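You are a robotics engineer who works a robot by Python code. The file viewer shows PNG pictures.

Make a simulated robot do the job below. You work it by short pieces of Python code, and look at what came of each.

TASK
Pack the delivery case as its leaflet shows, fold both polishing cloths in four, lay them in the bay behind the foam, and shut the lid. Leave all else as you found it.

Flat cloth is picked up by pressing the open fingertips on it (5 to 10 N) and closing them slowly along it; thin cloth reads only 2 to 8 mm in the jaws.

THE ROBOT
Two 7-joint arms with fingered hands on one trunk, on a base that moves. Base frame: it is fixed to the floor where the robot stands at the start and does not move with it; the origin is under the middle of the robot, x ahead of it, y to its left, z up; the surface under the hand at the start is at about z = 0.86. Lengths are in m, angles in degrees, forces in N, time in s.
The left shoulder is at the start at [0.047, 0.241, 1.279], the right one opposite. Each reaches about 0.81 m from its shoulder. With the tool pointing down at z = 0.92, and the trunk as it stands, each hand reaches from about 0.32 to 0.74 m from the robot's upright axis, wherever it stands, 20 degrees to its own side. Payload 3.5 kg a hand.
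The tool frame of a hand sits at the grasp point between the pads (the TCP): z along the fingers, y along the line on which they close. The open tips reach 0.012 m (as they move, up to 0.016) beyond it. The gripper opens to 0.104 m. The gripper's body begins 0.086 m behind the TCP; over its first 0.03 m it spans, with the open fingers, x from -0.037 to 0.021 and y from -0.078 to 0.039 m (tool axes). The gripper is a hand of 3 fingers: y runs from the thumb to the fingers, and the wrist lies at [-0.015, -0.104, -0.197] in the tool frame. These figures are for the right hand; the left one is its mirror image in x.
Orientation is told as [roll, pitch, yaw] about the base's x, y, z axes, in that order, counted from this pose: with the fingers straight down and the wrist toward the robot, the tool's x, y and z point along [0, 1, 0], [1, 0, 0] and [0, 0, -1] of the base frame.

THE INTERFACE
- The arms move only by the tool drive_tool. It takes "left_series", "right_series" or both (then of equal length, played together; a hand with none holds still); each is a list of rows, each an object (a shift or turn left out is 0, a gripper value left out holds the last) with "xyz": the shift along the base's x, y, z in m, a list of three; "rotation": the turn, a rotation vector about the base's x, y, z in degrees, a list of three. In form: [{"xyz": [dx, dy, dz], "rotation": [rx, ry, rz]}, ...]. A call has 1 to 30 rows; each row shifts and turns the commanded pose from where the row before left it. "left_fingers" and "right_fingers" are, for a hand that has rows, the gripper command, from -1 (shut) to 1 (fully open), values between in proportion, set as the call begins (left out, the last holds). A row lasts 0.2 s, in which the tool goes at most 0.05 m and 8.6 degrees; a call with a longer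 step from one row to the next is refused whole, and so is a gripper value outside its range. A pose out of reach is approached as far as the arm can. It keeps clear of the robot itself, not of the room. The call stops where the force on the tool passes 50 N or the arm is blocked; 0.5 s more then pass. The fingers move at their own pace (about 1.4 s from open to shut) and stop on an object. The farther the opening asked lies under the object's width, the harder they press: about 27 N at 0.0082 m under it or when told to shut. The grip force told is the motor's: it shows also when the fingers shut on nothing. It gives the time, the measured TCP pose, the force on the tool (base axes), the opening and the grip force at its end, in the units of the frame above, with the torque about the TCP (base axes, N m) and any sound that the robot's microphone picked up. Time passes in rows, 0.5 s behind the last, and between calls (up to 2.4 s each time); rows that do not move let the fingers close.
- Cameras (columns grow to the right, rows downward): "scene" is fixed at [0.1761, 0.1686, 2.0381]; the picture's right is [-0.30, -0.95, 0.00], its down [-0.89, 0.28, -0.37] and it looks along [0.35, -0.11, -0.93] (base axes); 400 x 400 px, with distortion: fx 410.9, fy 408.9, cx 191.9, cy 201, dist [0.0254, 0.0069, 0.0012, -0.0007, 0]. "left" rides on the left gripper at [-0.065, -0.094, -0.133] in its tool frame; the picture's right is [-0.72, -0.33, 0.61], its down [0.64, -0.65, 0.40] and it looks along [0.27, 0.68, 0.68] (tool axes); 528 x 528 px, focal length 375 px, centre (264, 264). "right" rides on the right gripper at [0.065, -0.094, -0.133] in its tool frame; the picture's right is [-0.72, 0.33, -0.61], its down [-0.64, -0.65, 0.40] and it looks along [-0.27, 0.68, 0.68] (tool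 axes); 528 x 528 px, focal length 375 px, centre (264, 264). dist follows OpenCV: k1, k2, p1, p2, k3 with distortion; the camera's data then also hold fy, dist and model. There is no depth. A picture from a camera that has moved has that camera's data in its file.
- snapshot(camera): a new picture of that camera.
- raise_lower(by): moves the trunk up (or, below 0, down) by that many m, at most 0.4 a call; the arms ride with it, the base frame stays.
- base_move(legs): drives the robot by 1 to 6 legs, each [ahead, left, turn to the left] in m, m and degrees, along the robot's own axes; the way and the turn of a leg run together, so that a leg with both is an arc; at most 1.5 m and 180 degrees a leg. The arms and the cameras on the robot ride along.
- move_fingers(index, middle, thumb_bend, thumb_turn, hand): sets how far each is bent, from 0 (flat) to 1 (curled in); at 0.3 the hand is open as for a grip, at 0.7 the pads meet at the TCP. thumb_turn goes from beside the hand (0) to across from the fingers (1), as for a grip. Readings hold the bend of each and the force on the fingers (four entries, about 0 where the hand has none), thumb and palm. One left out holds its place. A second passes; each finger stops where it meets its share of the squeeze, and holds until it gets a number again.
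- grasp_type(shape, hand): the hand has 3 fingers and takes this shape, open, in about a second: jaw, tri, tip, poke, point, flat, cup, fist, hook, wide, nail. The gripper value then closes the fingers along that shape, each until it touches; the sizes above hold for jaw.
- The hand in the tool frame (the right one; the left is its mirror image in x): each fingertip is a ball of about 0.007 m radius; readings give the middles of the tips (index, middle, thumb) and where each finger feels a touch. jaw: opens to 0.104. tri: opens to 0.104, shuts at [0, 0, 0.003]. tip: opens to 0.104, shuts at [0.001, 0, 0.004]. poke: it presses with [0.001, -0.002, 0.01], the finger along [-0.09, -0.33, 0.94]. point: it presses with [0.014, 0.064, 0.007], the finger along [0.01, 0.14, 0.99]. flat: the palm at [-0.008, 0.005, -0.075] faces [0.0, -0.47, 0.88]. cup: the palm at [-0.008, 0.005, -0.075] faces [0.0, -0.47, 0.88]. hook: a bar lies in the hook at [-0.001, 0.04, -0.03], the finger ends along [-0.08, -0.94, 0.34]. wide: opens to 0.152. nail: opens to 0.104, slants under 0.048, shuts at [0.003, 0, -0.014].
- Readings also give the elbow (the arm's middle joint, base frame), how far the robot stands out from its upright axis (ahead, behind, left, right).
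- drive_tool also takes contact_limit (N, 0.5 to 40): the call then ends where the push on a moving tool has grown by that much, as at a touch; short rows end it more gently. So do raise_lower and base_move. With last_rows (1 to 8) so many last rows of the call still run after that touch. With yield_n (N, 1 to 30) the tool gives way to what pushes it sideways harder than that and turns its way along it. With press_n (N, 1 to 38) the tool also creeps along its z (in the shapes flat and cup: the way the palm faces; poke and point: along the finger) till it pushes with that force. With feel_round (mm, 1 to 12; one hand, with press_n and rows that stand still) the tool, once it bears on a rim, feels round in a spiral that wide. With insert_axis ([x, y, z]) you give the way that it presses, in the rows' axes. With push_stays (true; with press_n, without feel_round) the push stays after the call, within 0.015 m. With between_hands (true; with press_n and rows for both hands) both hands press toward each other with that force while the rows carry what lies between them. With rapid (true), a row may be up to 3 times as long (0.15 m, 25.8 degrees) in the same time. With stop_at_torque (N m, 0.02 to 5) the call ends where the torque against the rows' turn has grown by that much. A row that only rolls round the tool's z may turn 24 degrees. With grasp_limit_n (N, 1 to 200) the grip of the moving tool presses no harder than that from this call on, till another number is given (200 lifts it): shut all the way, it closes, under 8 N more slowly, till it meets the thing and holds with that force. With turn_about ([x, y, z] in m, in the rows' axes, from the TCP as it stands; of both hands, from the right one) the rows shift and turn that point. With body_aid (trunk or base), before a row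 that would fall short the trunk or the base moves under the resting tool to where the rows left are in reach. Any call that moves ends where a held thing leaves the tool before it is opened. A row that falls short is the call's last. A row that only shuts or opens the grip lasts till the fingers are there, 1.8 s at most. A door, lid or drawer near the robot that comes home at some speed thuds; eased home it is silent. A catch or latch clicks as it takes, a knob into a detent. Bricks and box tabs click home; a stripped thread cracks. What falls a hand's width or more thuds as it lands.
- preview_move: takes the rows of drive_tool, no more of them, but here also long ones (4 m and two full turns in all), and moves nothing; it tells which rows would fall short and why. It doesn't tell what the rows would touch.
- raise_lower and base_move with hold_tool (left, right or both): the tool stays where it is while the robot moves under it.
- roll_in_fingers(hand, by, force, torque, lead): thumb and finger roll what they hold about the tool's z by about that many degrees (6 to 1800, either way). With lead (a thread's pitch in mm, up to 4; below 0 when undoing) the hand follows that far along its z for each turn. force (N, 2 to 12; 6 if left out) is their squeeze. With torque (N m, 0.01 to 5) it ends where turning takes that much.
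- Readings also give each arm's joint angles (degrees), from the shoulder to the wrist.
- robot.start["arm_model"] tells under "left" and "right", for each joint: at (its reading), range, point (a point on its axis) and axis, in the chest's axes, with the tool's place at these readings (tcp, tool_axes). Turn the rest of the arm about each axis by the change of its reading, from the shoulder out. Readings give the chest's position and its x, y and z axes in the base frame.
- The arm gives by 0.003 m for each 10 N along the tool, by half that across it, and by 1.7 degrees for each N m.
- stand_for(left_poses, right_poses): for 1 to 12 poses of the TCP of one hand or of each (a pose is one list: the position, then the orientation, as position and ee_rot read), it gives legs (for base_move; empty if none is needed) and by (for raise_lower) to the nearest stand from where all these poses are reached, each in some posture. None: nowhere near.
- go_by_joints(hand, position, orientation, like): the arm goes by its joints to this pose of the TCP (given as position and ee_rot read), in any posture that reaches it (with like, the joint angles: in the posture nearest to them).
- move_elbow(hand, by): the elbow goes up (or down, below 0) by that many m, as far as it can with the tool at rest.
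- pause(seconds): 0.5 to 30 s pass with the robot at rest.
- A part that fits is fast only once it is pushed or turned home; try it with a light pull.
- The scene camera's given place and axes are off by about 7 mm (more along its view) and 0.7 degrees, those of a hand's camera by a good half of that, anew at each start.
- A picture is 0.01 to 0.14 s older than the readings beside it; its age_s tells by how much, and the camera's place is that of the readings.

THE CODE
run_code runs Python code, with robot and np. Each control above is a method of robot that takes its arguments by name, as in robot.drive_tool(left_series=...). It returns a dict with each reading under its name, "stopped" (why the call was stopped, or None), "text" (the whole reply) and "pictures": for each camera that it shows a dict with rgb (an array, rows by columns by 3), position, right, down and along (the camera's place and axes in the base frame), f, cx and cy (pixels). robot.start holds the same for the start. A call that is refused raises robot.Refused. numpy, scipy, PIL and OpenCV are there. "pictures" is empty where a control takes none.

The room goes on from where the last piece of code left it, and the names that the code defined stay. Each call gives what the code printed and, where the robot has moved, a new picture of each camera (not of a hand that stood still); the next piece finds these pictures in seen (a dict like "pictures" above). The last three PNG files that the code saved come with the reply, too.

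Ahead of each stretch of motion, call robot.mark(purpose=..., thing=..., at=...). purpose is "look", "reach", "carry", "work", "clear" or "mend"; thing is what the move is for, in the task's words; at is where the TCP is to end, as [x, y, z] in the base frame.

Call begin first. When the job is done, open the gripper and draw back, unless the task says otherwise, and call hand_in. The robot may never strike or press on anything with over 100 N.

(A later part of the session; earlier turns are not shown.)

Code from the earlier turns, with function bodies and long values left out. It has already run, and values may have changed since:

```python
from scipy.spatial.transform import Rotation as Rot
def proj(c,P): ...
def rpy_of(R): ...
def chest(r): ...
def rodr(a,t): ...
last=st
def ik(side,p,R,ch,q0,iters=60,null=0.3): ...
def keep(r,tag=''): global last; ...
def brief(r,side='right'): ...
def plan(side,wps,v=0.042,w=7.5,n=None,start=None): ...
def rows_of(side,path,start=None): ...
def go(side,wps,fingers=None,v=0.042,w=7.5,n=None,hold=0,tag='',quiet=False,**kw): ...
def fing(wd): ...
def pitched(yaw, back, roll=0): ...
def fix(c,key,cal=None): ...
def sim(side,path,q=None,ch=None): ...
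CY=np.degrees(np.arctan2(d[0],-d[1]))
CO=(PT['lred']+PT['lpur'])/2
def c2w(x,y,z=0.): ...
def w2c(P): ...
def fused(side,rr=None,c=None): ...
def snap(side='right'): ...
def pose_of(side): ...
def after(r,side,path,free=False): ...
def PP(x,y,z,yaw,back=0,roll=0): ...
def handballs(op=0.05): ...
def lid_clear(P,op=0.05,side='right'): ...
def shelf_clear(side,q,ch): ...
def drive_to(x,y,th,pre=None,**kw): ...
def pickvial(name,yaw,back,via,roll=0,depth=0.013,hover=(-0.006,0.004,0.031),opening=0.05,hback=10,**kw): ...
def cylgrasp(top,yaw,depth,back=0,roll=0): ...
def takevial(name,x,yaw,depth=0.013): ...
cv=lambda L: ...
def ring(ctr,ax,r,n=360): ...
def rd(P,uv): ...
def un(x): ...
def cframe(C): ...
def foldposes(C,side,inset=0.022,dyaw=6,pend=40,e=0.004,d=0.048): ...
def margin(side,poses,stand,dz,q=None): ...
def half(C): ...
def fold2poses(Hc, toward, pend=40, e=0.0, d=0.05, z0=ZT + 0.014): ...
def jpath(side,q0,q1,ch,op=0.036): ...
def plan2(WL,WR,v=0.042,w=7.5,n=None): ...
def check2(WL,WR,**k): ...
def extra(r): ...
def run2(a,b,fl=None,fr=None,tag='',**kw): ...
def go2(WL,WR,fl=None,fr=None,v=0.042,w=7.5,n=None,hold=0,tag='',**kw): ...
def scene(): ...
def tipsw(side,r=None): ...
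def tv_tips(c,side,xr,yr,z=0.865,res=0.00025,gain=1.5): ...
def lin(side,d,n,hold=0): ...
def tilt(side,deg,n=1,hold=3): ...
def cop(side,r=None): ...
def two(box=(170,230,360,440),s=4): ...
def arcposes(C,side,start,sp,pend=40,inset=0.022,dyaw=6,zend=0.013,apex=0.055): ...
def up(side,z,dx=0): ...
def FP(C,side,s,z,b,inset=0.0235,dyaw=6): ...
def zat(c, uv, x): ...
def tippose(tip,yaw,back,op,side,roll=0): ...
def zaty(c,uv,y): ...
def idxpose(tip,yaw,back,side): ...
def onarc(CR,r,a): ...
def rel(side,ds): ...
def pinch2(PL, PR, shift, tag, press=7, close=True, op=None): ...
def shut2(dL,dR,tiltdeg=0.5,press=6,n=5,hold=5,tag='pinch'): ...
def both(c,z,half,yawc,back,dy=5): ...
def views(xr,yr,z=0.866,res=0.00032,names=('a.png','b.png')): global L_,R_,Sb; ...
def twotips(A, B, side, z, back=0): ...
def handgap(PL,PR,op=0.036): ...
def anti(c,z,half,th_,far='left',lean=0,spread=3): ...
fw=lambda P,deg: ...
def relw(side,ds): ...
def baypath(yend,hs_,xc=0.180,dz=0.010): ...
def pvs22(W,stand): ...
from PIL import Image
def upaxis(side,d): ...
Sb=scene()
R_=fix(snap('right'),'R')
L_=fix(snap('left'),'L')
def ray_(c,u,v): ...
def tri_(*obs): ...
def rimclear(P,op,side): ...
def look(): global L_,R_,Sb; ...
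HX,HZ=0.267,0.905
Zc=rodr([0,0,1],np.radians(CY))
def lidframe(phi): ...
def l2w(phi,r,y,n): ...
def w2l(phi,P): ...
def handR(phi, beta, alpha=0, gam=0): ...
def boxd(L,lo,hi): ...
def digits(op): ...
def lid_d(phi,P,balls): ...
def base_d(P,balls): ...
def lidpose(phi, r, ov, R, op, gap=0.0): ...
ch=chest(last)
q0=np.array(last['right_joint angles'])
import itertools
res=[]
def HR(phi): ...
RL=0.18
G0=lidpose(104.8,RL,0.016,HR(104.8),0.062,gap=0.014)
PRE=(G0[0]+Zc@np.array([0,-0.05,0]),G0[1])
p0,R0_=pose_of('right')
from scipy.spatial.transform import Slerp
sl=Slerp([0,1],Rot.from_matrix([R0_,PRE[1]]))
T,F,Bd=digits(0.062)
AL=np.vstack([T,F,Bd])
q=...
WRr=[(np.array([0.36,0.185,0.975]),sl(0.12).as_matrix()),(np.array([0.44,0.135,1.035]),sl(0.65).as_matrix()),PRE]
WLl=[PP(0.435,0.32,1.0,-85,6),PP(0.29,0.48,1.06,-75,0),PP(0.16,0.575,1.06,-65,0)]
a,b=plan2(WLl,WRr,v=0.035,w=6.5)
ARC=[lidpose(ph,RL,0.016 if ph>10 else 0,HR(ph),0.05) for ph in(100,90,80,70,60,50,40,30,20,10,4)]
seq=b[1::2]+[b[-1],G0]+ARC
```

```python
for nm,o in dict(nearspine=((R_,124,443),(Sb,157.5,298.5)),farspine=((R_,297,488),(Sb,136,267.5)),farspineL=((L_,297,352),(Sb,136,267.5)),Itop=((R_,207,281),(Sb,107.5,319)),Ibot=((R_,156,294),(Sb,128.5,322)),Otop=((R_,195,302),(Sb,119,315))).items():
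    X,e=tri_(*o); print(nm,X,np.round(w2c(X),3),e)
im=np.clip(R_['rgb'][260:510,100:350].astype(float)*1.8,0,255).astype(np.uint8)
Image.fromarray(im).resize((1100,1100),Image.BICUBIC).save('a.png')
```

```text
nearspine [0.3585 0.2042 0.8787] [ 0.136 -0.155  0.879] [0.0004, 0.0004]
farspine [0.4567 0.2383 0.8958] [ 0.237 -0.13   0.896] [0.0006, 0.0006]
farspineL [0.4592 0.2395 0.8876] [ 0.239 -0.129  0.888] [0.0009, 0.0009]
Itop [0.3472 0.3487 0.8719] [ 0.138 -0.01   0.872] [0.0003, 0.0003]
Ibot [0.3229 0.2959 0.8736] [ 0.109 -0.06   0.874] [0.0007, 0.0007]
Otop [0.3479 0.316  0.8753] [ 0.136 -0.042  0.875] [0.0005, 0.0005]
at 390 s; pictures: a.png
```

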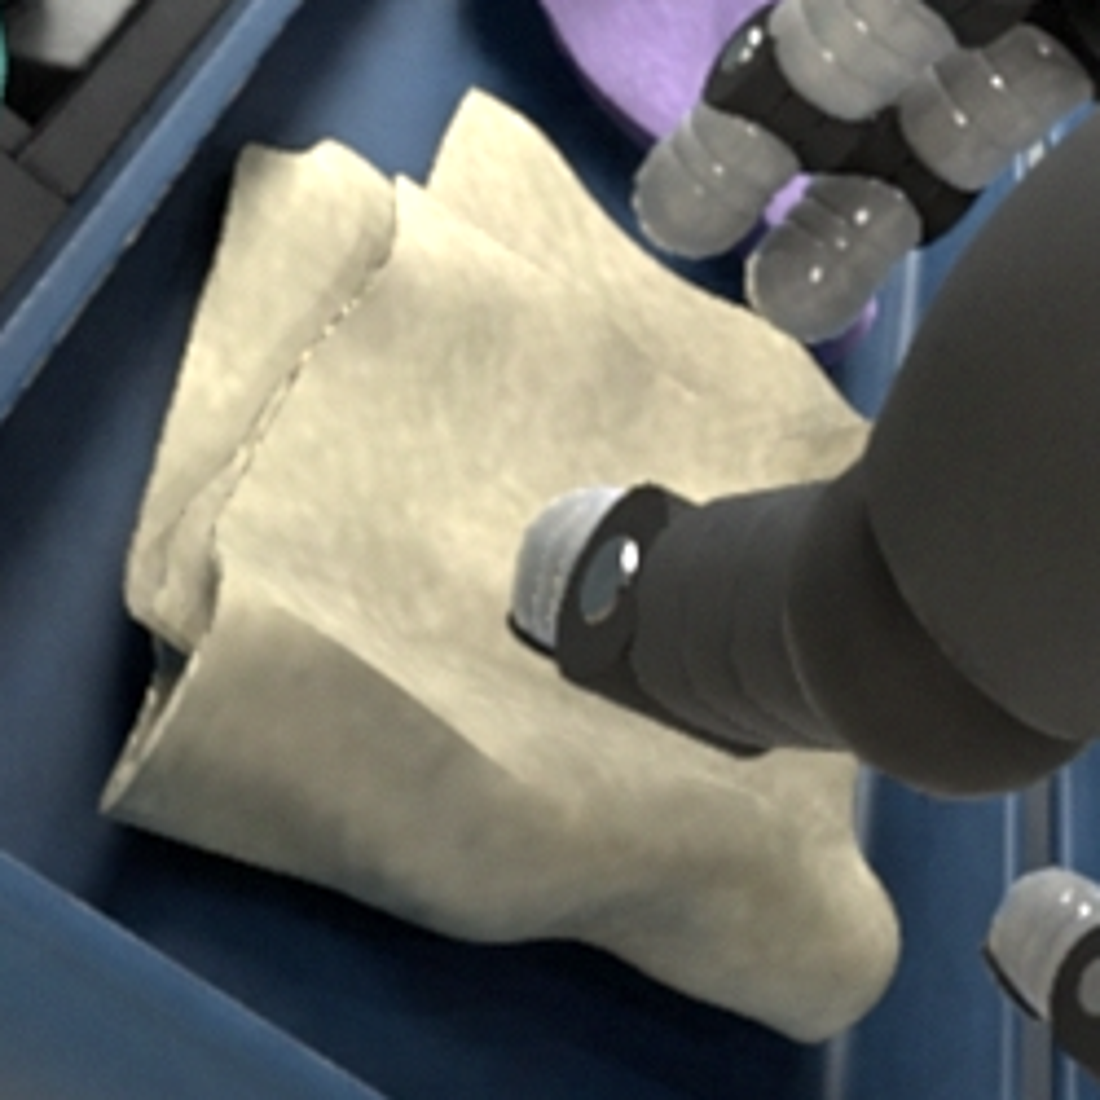

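```python
from PIL import ImageDraw
def casetop(c,z,xr,yr,res=0.00018,gain=1.8,marks=()):
    import cv2
    xs=np.arange(xr[1],xr[0],-res); ys=np.arange(yr[1],yr[0],-res); X,Y=np.meshgrid(xs,ys,indexing='ij')
    P=np.stack([X,Y,np.full_like(X,z)],-1).reshape(-1,3)@Zc.T+np.array([CO[0],CO[1],0])
    uv=np.array(proj(c,P)); uv=uv if uv.shape[-1]==2 else uv.T
    im=cv2.remap(c['rgb'],uv[:,0].reshape(X.shape).astype(np.float32),uv[:,1].reshape(X.shape).astype(np.float32),cv2.INTER_CUBIC)
    I=Image.fromarray(np.clip(im*gain,0,255).astype(np.uint8)); D=ImageDraw.Draw(I)
    for x in np.arange(np.ceil(xr[0]/0.02)*0.02,xr[1],0.02): v=(xr[1]-x)/res; D.line([(0,v),(I.width,v)],fill=(255,255,0),width=1); D.text((2,v),'%.2f'%x,fill=(255,0,0))
    for y in np.arange(np.ceil(yr[0]/0.02)*0.02,yr[1],0.02): u=(yr[1]-y)/res; D.line([(u,0),(u,I.height)],fill=(255,255,0),width=1); D.text((u+2,2),'%.2f'%y,fill=(255,0,0))
    for x,y in marks: u=(yr[1]-y)/res; v=(xr[1]-x)/res; k=0.007/res; D.ellipse([u-k,v-k,u+k,v+k],outline=(255,0,0))
    return I
M=[(0.119,-0.069),(0.148,-0.019),(0.162,-0.028)]
casetop(R_,0.873,(0.08,0.26),(-0.18,0.03),marks=M).save('a.png')
casetop(Sb,0.873,(0.08,0.26),(-0.18,0.03),marks=M).save('b.png')
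```

```text
at 390 s; pictures: a.png, b.png
```

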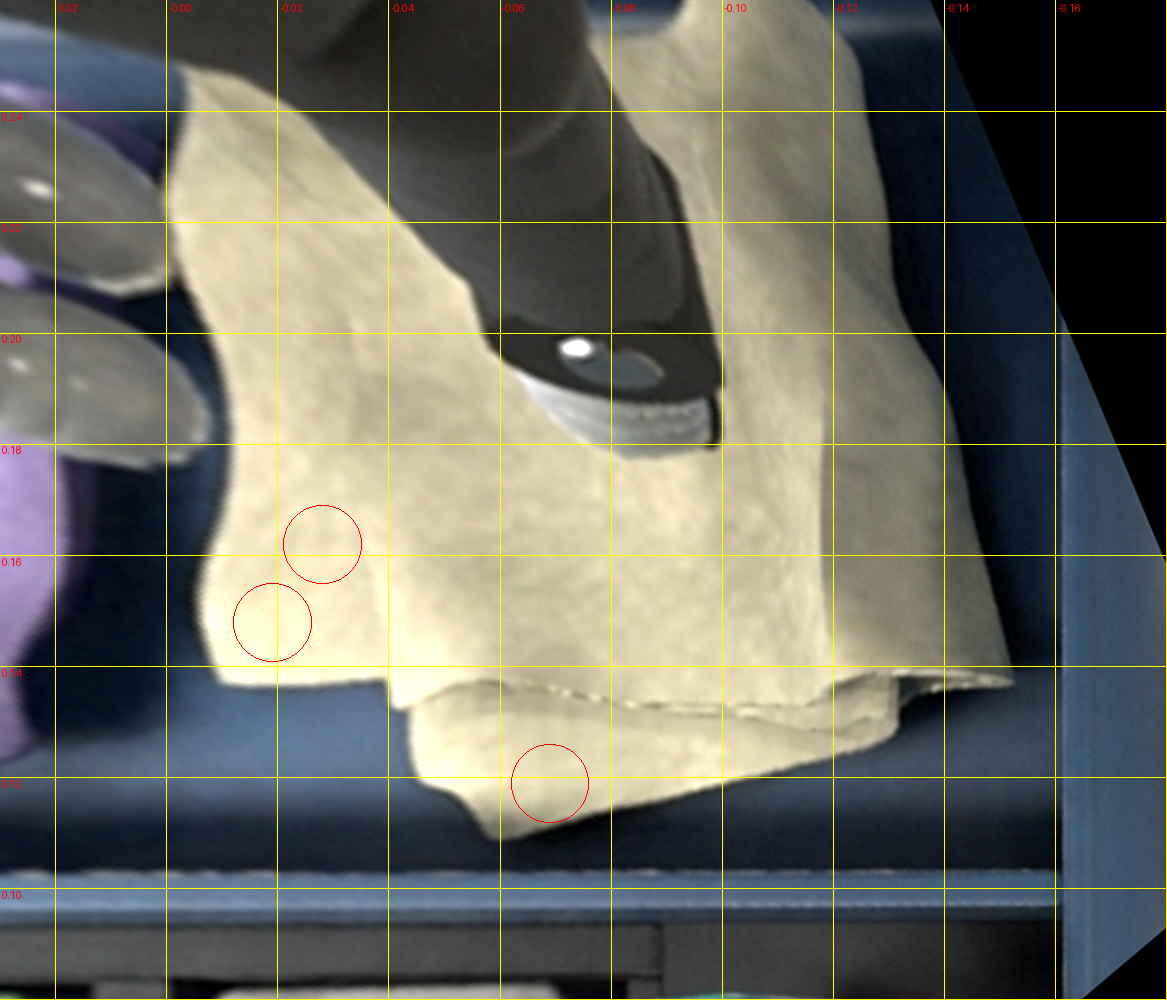

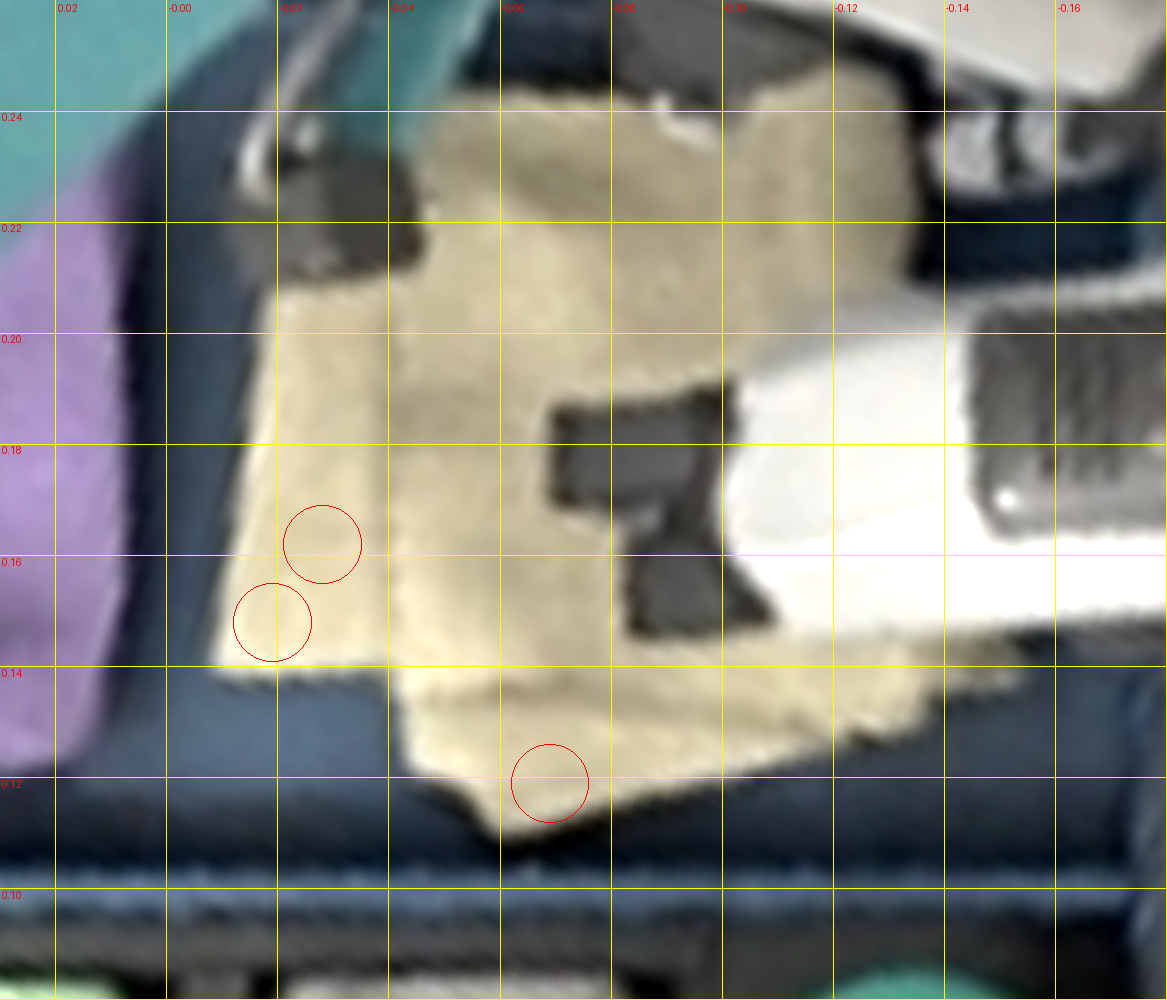

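```python
th_=np.array([0.120,-0.064]); fi_=np.array([0.154,-0.021]); v_=fi_-th_; ang=np.degrees(np.arctan2(v_[1],v_[0])); op0=np.linalg.norm(v_)-0.0157
cc=(th_+fi_)/2+0.001*np.array([-np.sin(np.radians(ang)),np.cos(np.radians(ang))])
TZ=lambda z,c=cc,a_=ang:PP(*c2w(c[0],c[1],0)[:2],z,a_+CY,0)
print(ang,op0,TZ(0.9)[0])
WLl=[PP(0.44,0.345,1.0,-85,6),PP(0.30,0.49,1.06,-75,0),PP(0.16,0.575,1.06,-65,0)]
WRt=[PP(0.352,0.245,0.958,88,9),PP(0.348,0.30,0.935,65,2),TZ(0.897)]
a=plan('left',WLl,v=0.038,w=6.5); b=plan('right',WRt,v=0.02,w=5,n=len(a))
print(len(a),[handgap(x,y,0.04) for x,y in zip(a,b)][:8],robot.preview_move(left_series=rows_of('left',a),right_series=rows_of('right',b))['text'].split('\n')[0])
T,F,Bd=digits(op0); AL=np.vstack([T,F,Bd])
def div_d(P,balls):
    p,R=P; Q=np.array([w2c(p+R@x[:3]) for x in balls]); return round(float(min((boxd(Q,(-0.06,-0.178,0.8),(0.101,0.178,0.906))-balls[:,3]).min(),(boxd(Q,(0.02,-0.165,0.8),(0.08,-0.105,0.919))-balls[:,3]).min())),4)
print([div_d(y,AL) for y in b],div_d(TZ(0.882),AL),min(float(lid_clear(x,0.031,'left')[0]) for x in a),sim('right',b))
```

```text
51.666659890901364 0.03911788029466298 [0.34838164 0.31663317 0.9       ]
15 [0.0323, 0.0332, 0.0342, 0.0434, 0.0538, 0.0646, 0.0782, 0.0893] every row is in reach
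[0.0472, 0.0458, 0.0448, 0.044, 0.0427, 0.0408, 0.0383, 0.0354, 0.0319, 0.0279, 0.0234, 0.0166, 0.0107, 0.0084, 0.0075] 0.0051 0.0327 ({'wrist': 0.108, 'fore': 0.119, 'elbow': 0.181, 'hand': 0.116, 'under': 0.089}, np.float64(0.0), array([  77.,  -10., -105.,   69.,   51.,  -43.,   44.]))
at 390 s; pictures: scene
```

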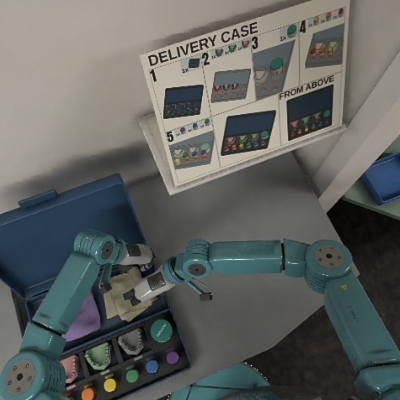

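```python
robot.mark(purpose='reach',thing='tan polishing cloth, its stray corners',at=[float(x) for x in TZ(0.883)[0]])
r=run2(a,b,fr=fing(op0))
look()
p,R=fused('right'); tips=[w2c(p+R@np.array(t)) for t in last['right_fingertips']]; print(np.round(tips,4))
casetop(R_,0.873,(0.08,0.26),(-0.18,0.03),marks=[t[:2] for t in tips]).save('c.png')
```

```text
t 393.3 stop None pos [0.1588, 0.5757, 1.0603] rot [0.3, -0.1, -64.9] F [-0.6, -0.5, 0.2] T [-0.02, 0.0, 0.0] w 0.0313 gf 0.0 q [61.6, 115.8, -74.5, 112.5, 136.8, -63.4, -86.1] elb [-0.1317, 0.6232, 1.3436]
   tips [[-0.0065, 0.022, 0.0045], [0.0113, 0.0226, 0.0043], [-0.0002, -0.0235, 0.0033]] ff [0.1, 0.1, 0.0, 0.0, 0.0, 0.0] None
t 393.3 stop None pos [0.3503, 0.3175, 0.8974] rot [0.1, 0.1, 56.8] F [-0.2, -0.1, -0.5] T [-0.02, 0.01, -0.02] w 0.0368 gf 0.0 q [67.5, -9.3, -92.8, 68.6, 44.3, -50.0, 35.0] elb [0.2481, -0.0455, 1.1442]
   tips [[0.0062, 0.0262, 0.004], [-0.0116, 0.0265, 0.004], [-0.0004, -0.0267, 0.0028]] ff [0.0, 0.1, 0.0, 0.0, 0.0, 0.1] None
['stops so far: 1']
[[ 0.1488 -0.0165  0.8933]
 [ 0.1629 -0.0274  0.8932]
 [ 0.1211 -0.0621  0.8945]]
at 393 s; pictures: scene, right, left, b.png, a.png, c.png
```

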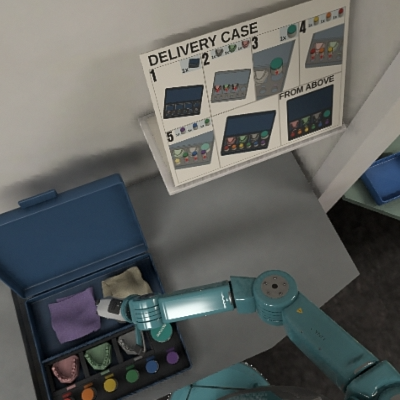

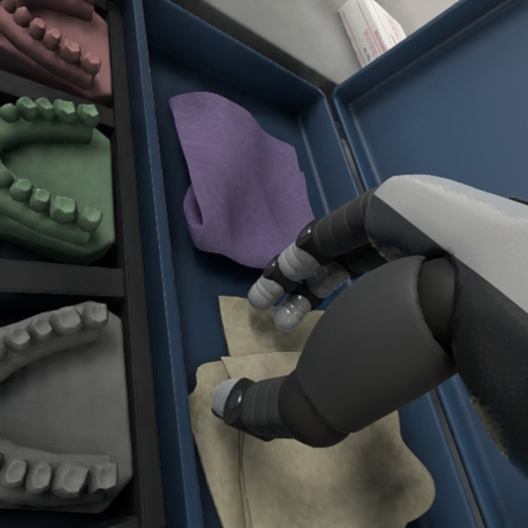

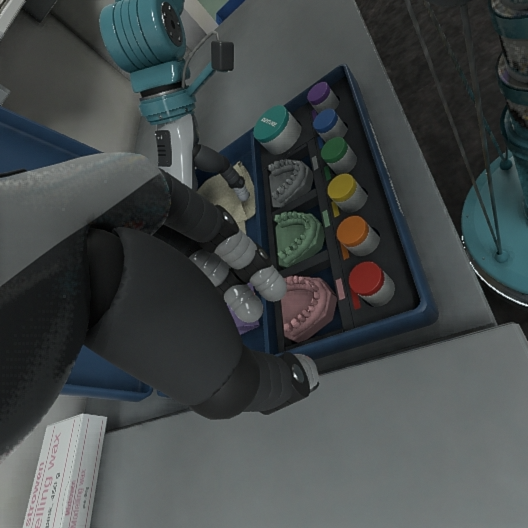

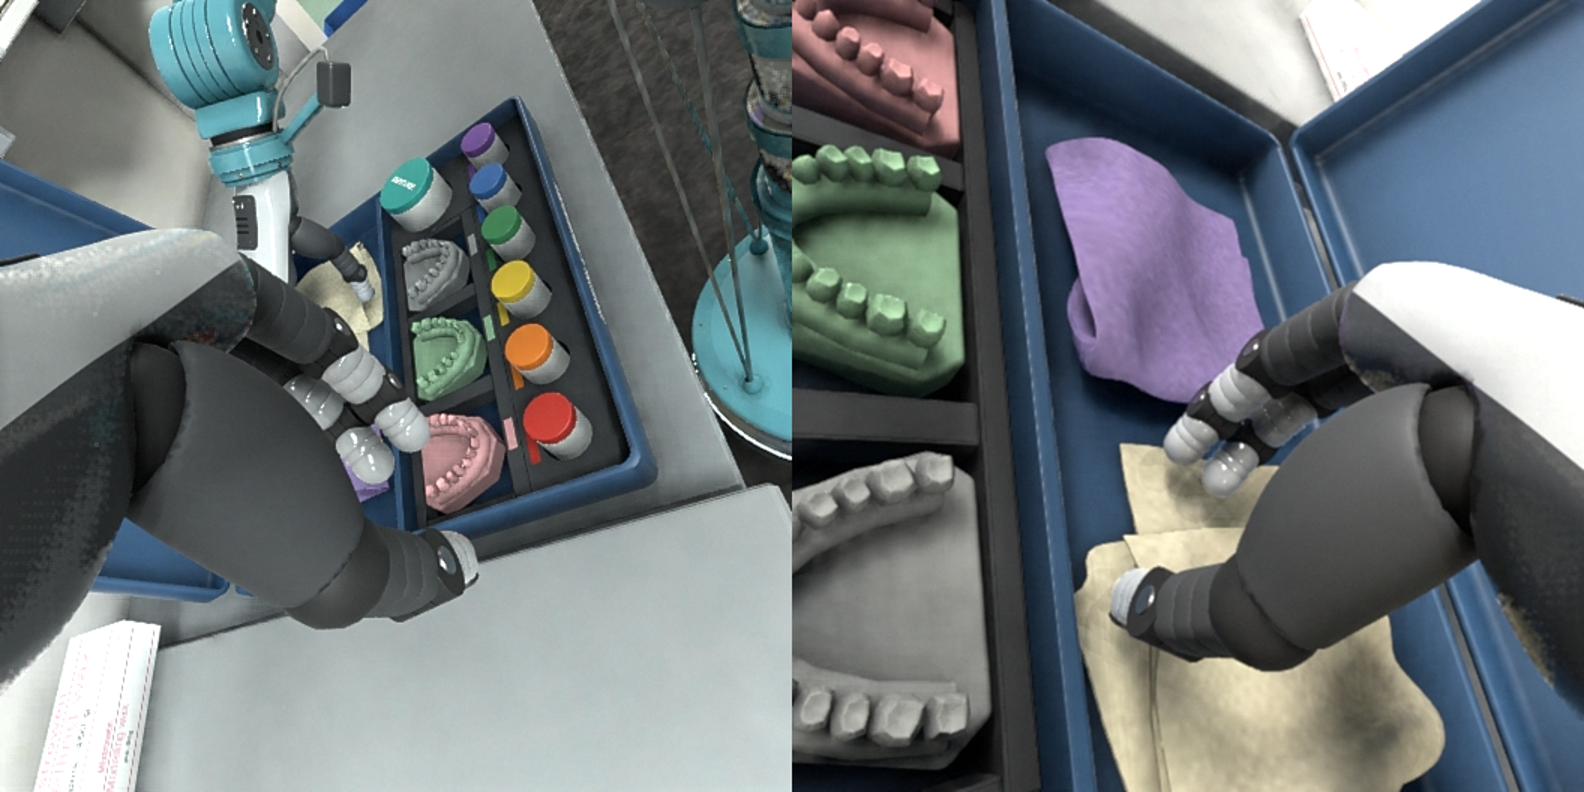

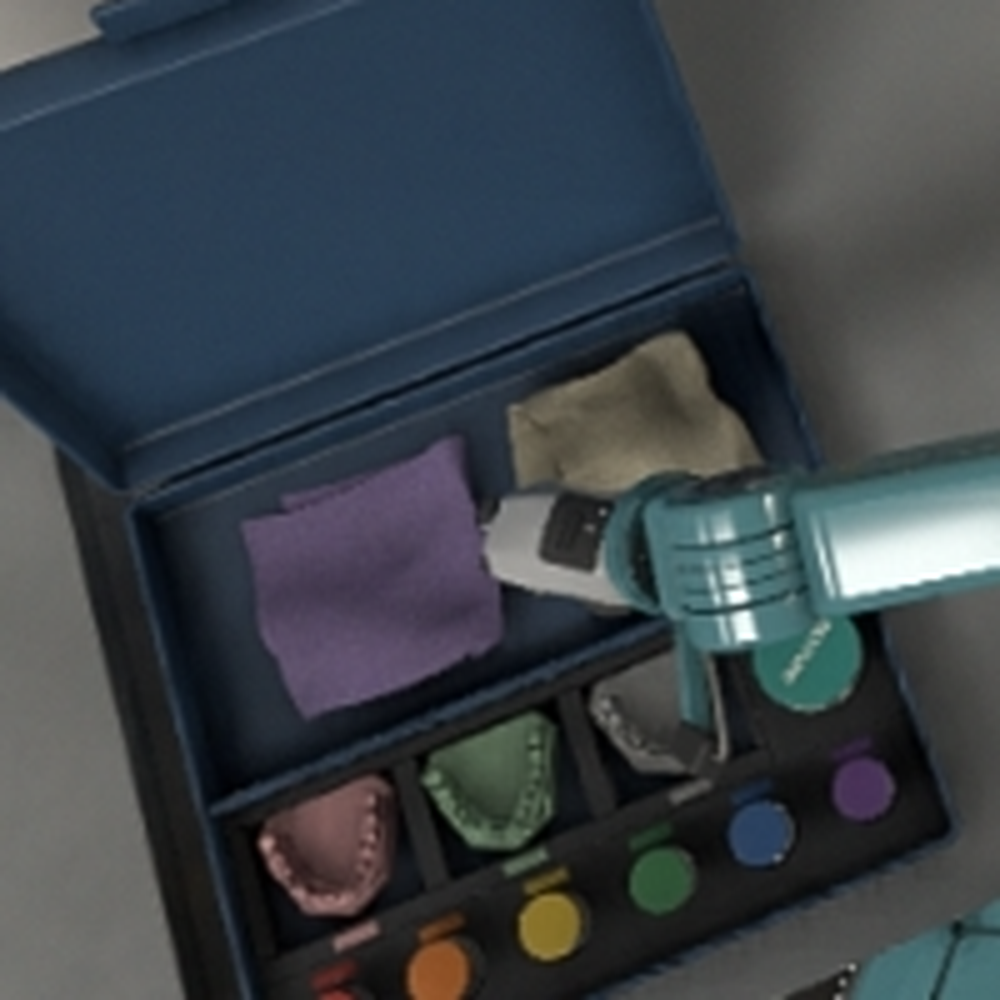

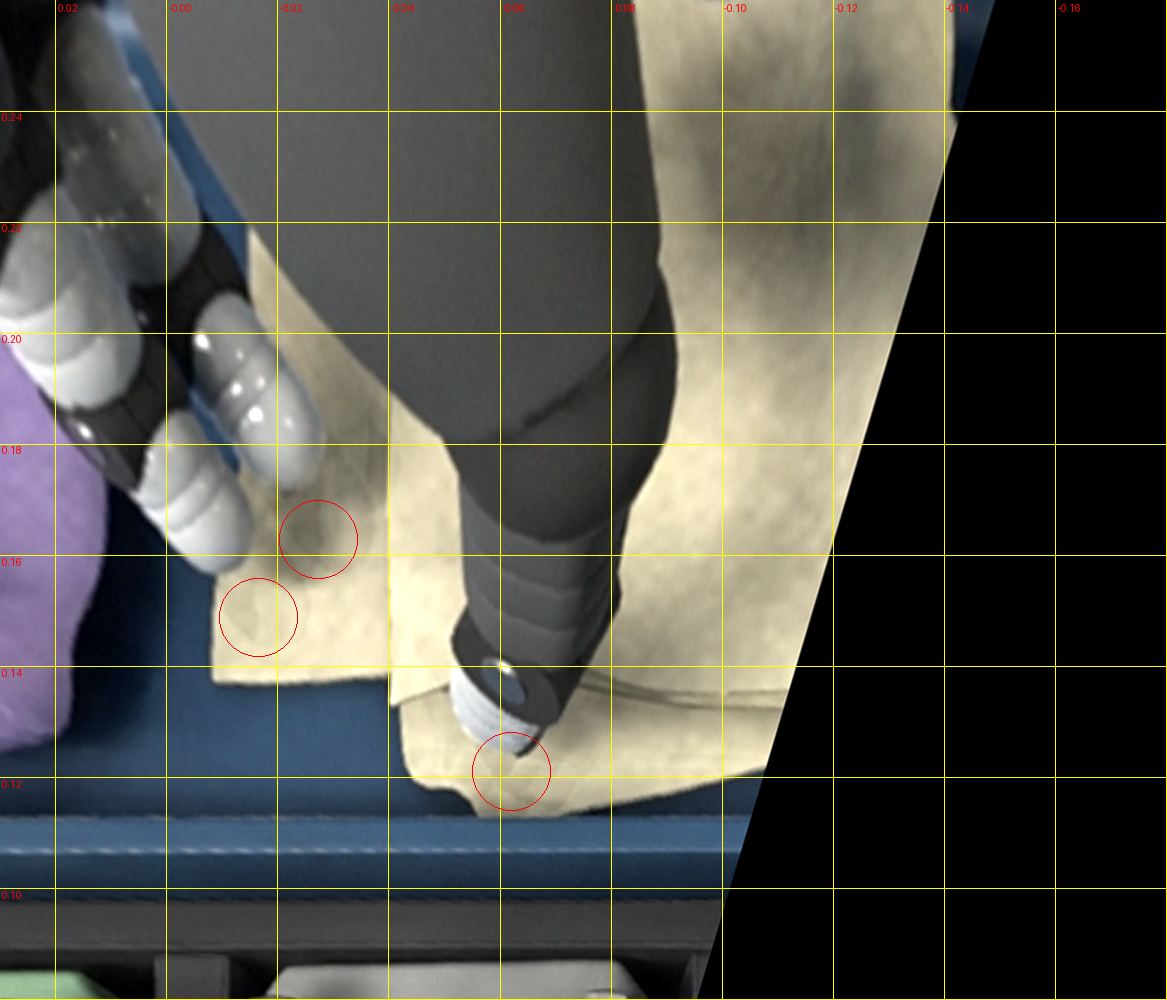

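```python
robot.mark(purpose='work',thing='tan polishing cloth: draw its corners together',at=[float(x) for x in TZ(0.882)[0]])
d=Zc@np.array([-0.001,-0.001,-0.013])
path=lin('right',d,3,5)
r=keep(robot.drive_tool(right_series=rows_of('right',path),press_n=5),'press'); after(r,'right',path,True); brief(r,'right'); print(r['right_fingertips'],r['right_finger forces'],r.get('right_mean force'),cop('right'))
```

```text
t 395.4 stop None pos [0.3483, 0.3173, 0.881] rot [0.1, -0.1, 57.0] F [-0.4, -1.7, 4.7] T [-0.04, -0.05, 0.0] w 0.0389 gf 0.2 q [65.7, -9.6, -93.5, 66.8, 42.9, -48.2, 34.7] elb [0.2398, -0.0442, 1.1341]
[[0.0062, 0.0262, 0.004], [-0.0116, 0.0265, 0.004], [-0.0004, -0.0267, 0.0028]] [0.1, 0.1, 0.0, 0.1, 0.0, 0.0] [0.52, -0.56, 5.89] [-0.0094 -0.0007]
at 395 s; pictures: scene, right
```

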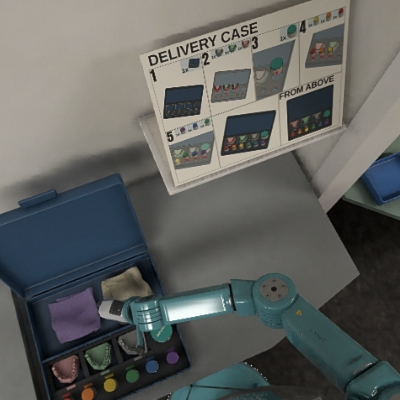

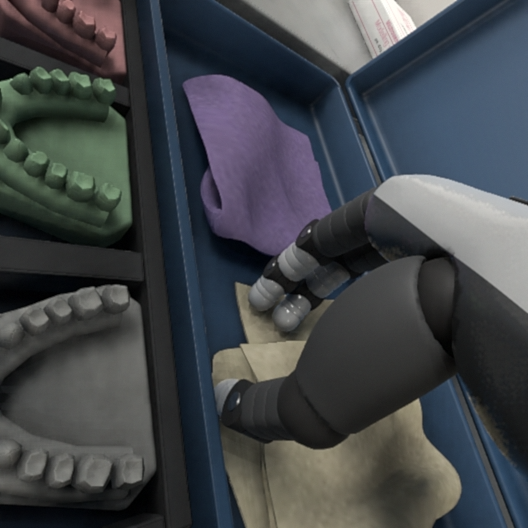

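```python
p,R=pose_of('right')
P1=(p+Zc@np.array([0.001,0.006,0]),rodr([0,0,1],np.radians(-11))@R)
r=go('right',[P1],fingers=fing(0.012),n=5,hold=2,press_n=5)
print(r['right_fingertips'],r.get('right_mean force'))
R_=fix(snap('right'),'R')
p,R=fused('right'); tips=[w2c(p+R@np.array(t)) for t in last['right_fingertips']]; print(np.round(tips,4))
casetop(R_,0.873,(0.08,0.26),(-0.18,0.03),marks=[t[:2] for t in tips]).save('c.png')
```

```text
t 397.3 stop None pos [0.3494, 0.3228, 0.881] rot [0.4, -0.2, 45.8] F [0.6, -0.3, 4.3] T [0.03, -0.04, 0.02] w 0.01 gf 2.2 q [63.4, -12.2, -92.1, 66.0, 33.5, -54.4, 48.5] elb [0.2334, -0.0329, 1.1283]
["right joints allow a turn about the tool's z of: [30.0, -60.0]", 'stops so far: 1']
[[0.0061, 0.0089, 0.0024], [-0.0109, 0.011, 0.0033], [-0.0007, -0.0086, 0.0023]] [0.28, 0.06, 4.65]
[[ 0.1399 -0.0251  0.8784]
 [ 0.1526 -0.0367  0.8774]
 [ 0.131  -0.0417  0.8784]]
at 397 s; pictures: scene, right, c.png
```

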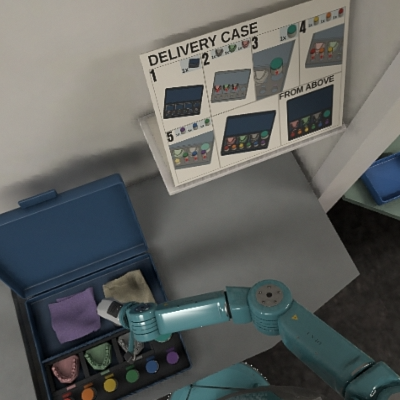

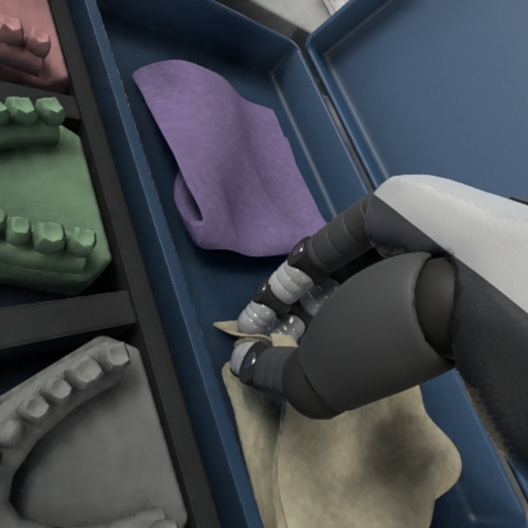

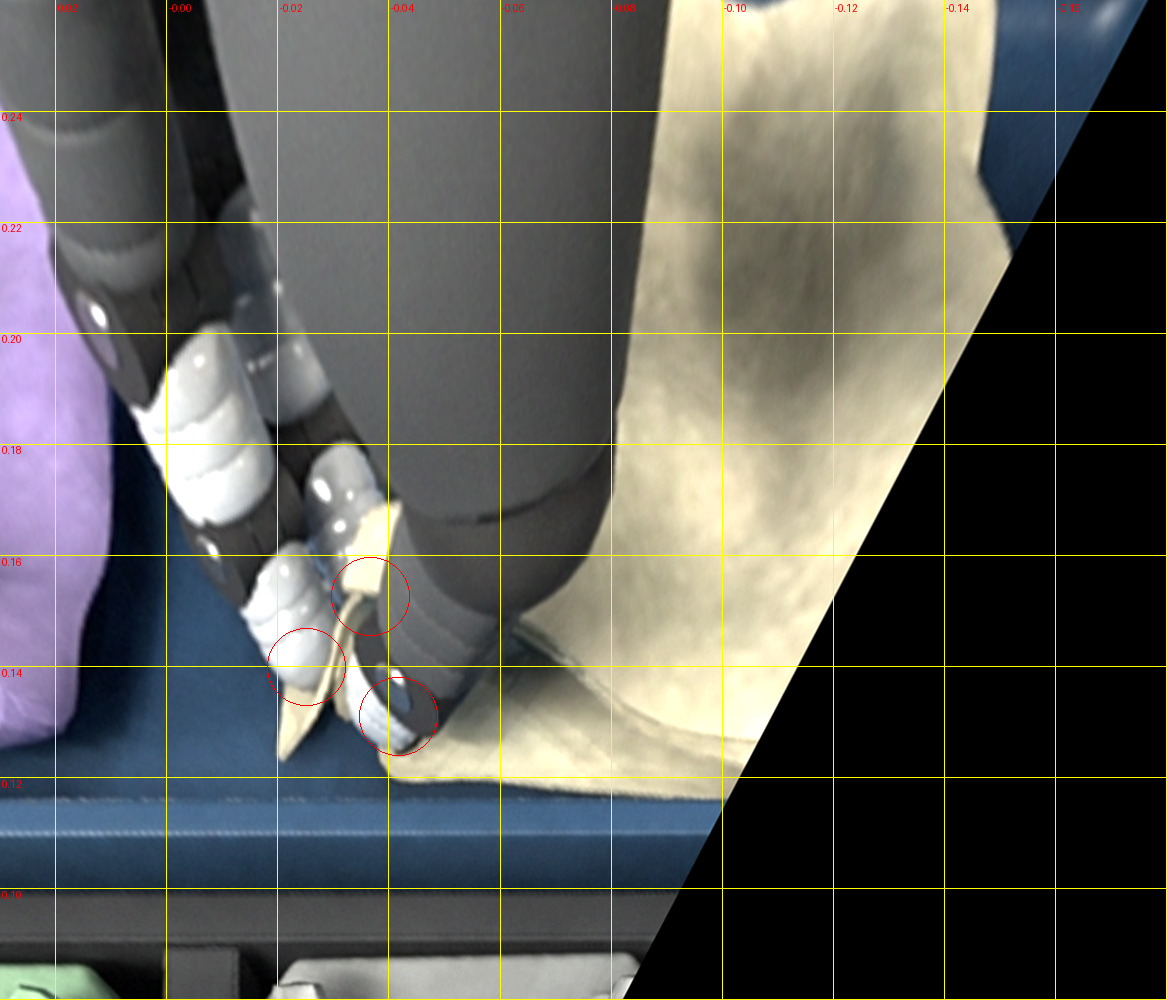

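```python
robot.mark(purpose='clear',thing='tan polishing cloth',at=[0.35,0.31,0.945])
r=go('right',relw('right',[[0,0,0.006]]),n=2,quiet=True)
p,R=pose_of('right')
path=[(p+np.array([0,0,z]),R) for z in(0.001,0.002,0.004,0.008,0.016,0.028,0.042)]+[(p+np.array([0.002,-0.008,0.055]),rodr([0,0,1],np.radians(4))@R),(p+np.array([0.003,-0.016,0.062]),rodr([0,0,1],np.radians(8))@R)]
r=keep(robot.drive_tool(right_series=rows_of('right',path),right_fingers=fing(0.04)),'up'); after(r,'right',path,False); brief(r,'right')
look()
casetop(R_,0.874,(0.08,0.26),(-0.18,0.03)).save('c.png')
```

```text
t 400.2 stop None pos [0.3518, 0.307, 0.9452] rot [0.4, -0.1, 54.1] F [0.4, 0.5, -0.6] T [-0.03, -0.01, -0.01] w 0.0393 gf 0.1 q [69.8, -6.0, -87.3, 77.8, 43.4, -59.0, 38.3] elb [0.2592, -0.065, 1.1571]
at 400 s; pictures: scene, right, b.png, a.png, c.png
```

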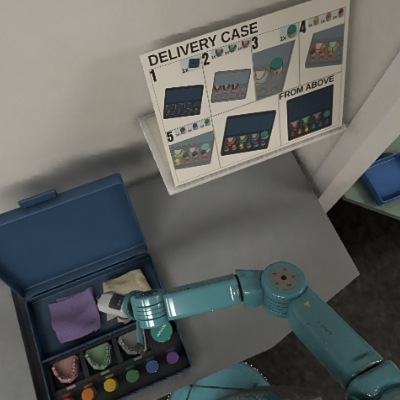

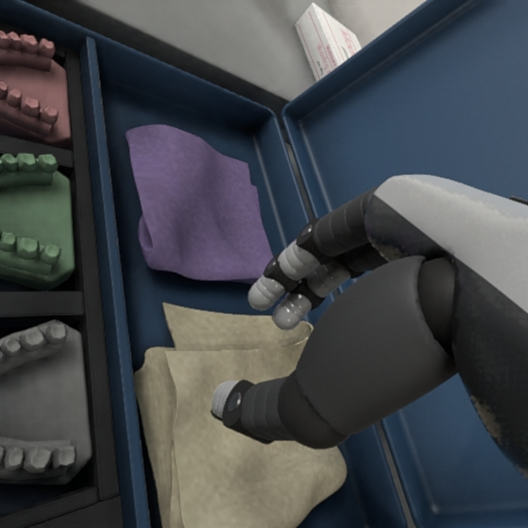

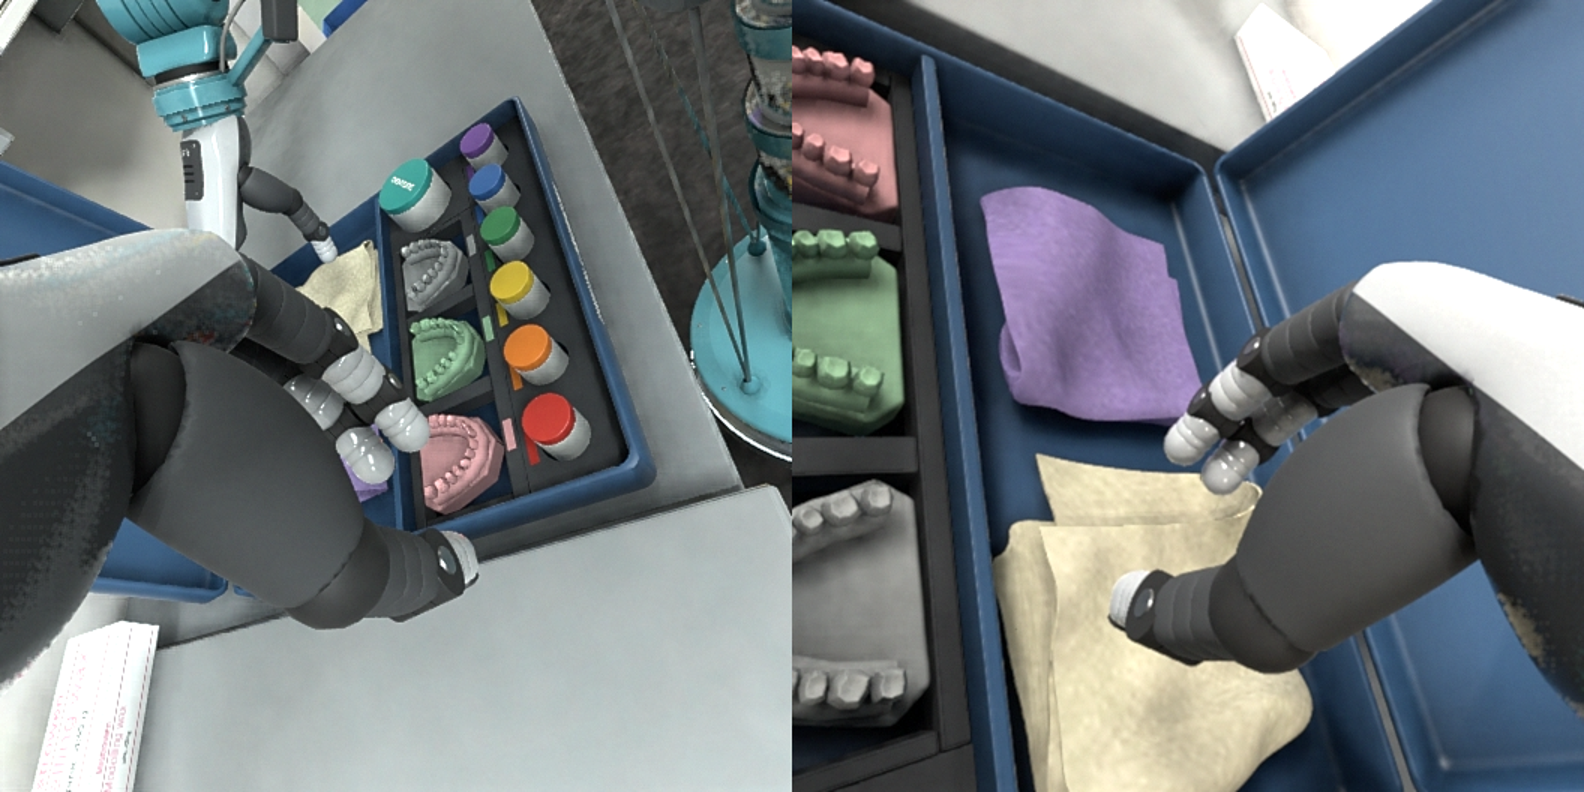

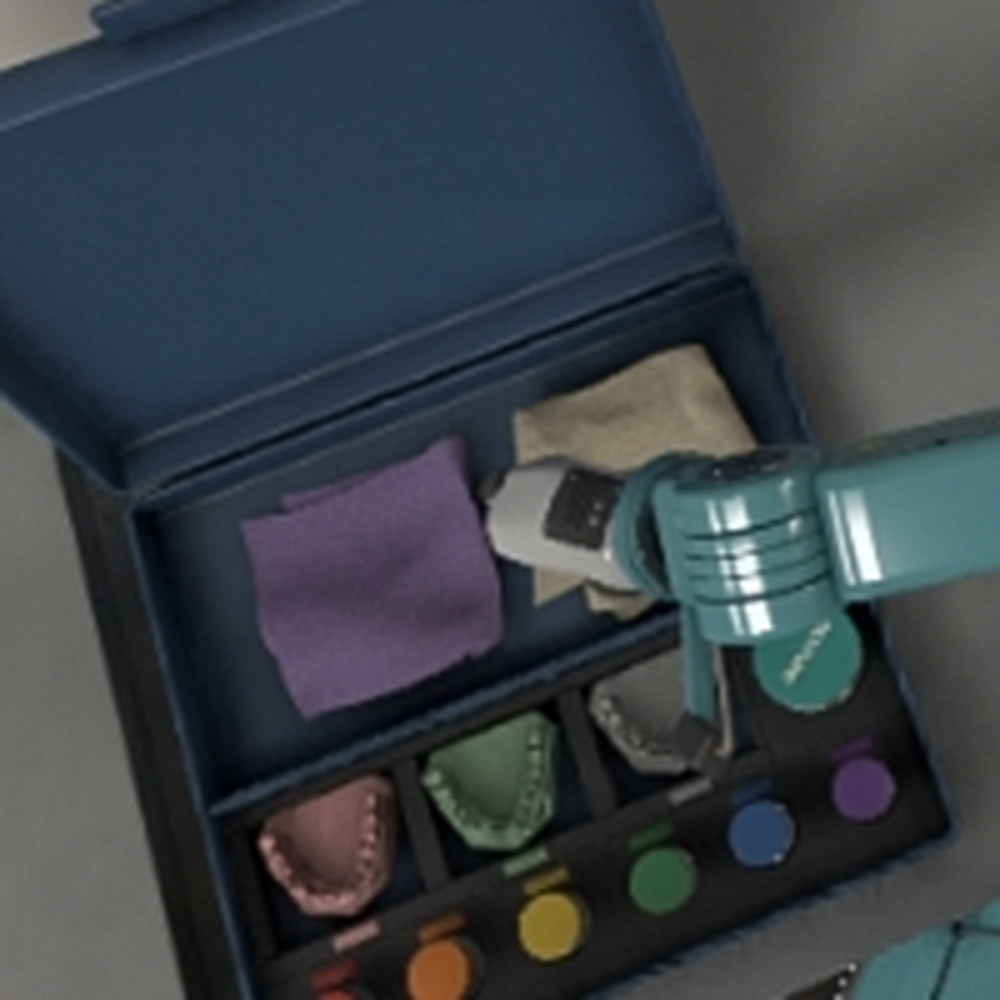

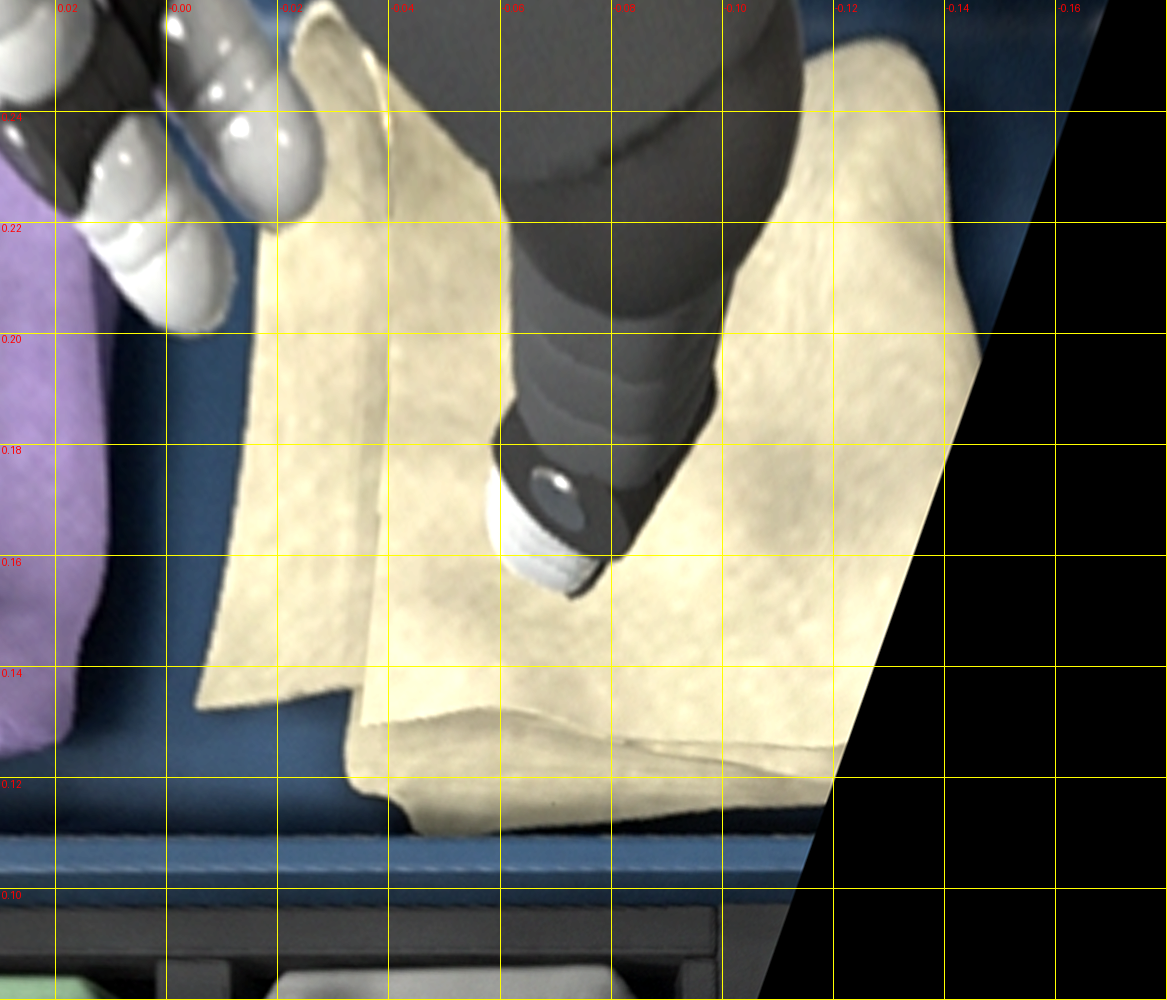

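```python
p0,R0_=pose_of('right'); sl=Slerp([0,1],Rot.from_matrix([R0_,PRE[1]]))
WRr=[(np.array([0.365,0.225,0.985]),sl(0.22).as_matrix()),(np.array([0.45,0.14,1.04]),sl(0.68).as_matrix()),PRE]
b=plan('right',WRr,v=0.04,w=7); T,F,Bd=digits(0.062); AL=np.vstack([T,F,Bd])
print(len(b),sim('right',b)); print([round(lid_d(104.8,y,AL),3) for y in b]); print([div_d(y,AL) for y in b])
print(robot.preview_move(right_series=rows_of('right',b[1::2]+[b[-1],G0]+ARC))['text'][:300])
```

```text
16 ({'wrist': 0.076, 'fore': 0.091, 'elbow': 0.206, 'hand': 0.068, 'under': 0.103}, np.float64(0.0), array([ 50.,  13., -43.,  61., 116., -28.,  15.]))
[0.09, 0.09, 0.087, 0.082, 0.076, 0.068, 0.065, 0.062, 0.06, 0.054, 0.046, 0.038, 0.032, 0.031, 0.028, 0.029]
[0.0354, 0.043, 0.0524, 0.0618, 0.0725, 0.0861, 0.0997, 0.1141, 0.1291, 0.1443, 0.1596, 0.1769, 0.1966, 0.2185, 0.2425, 0.2538]
every row is in reach
right fingertips at the last pose, as now bent (base frame): [[0.315, 0.211, 0.955], [0.332, 0.208, 0.954], [0.313, 0.178, 0.91]]
at 400 s; pictures: scene
```

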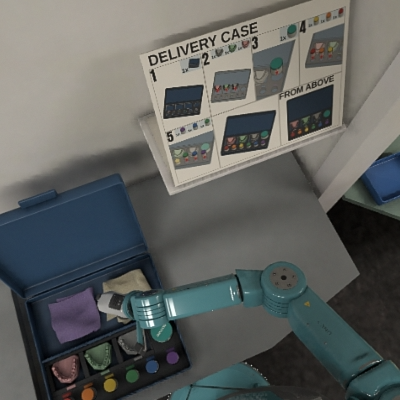

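```python
robot.mark(purpose='reach',thing='lid of the delivery case',at=[float(x) for x in G0[0]])
r=go('right',WRr,fingers=fing(0.062),v=0.04,w=7,grasp_limit_n=200)
look()
casetop(Sb,0.874,(-0.08,0.30),(-0.2,0.2),res=0.00033,gain=1.6).save('c.png')
```

```text
t 403.8 stop None pos [0.5568, 0.1624, 1.0823] rot [89.9, 4.8, 5.8] F [0.3, 0.2, -0.3] T [0.0, 0.04, -0.01] w 0.0595 gf 0.0 q [50.2, 12.3, -41.5, 60.5, 115.0, -29.1, 14.7] elb [0.2232, -0.1717, 1.0887]
["right joints allow a turn about the tool's z of: [80.0, -40.0]", 'stops so far: 1']
at 404 s; pictures: scene, right, b.png, a.png, c.png
```

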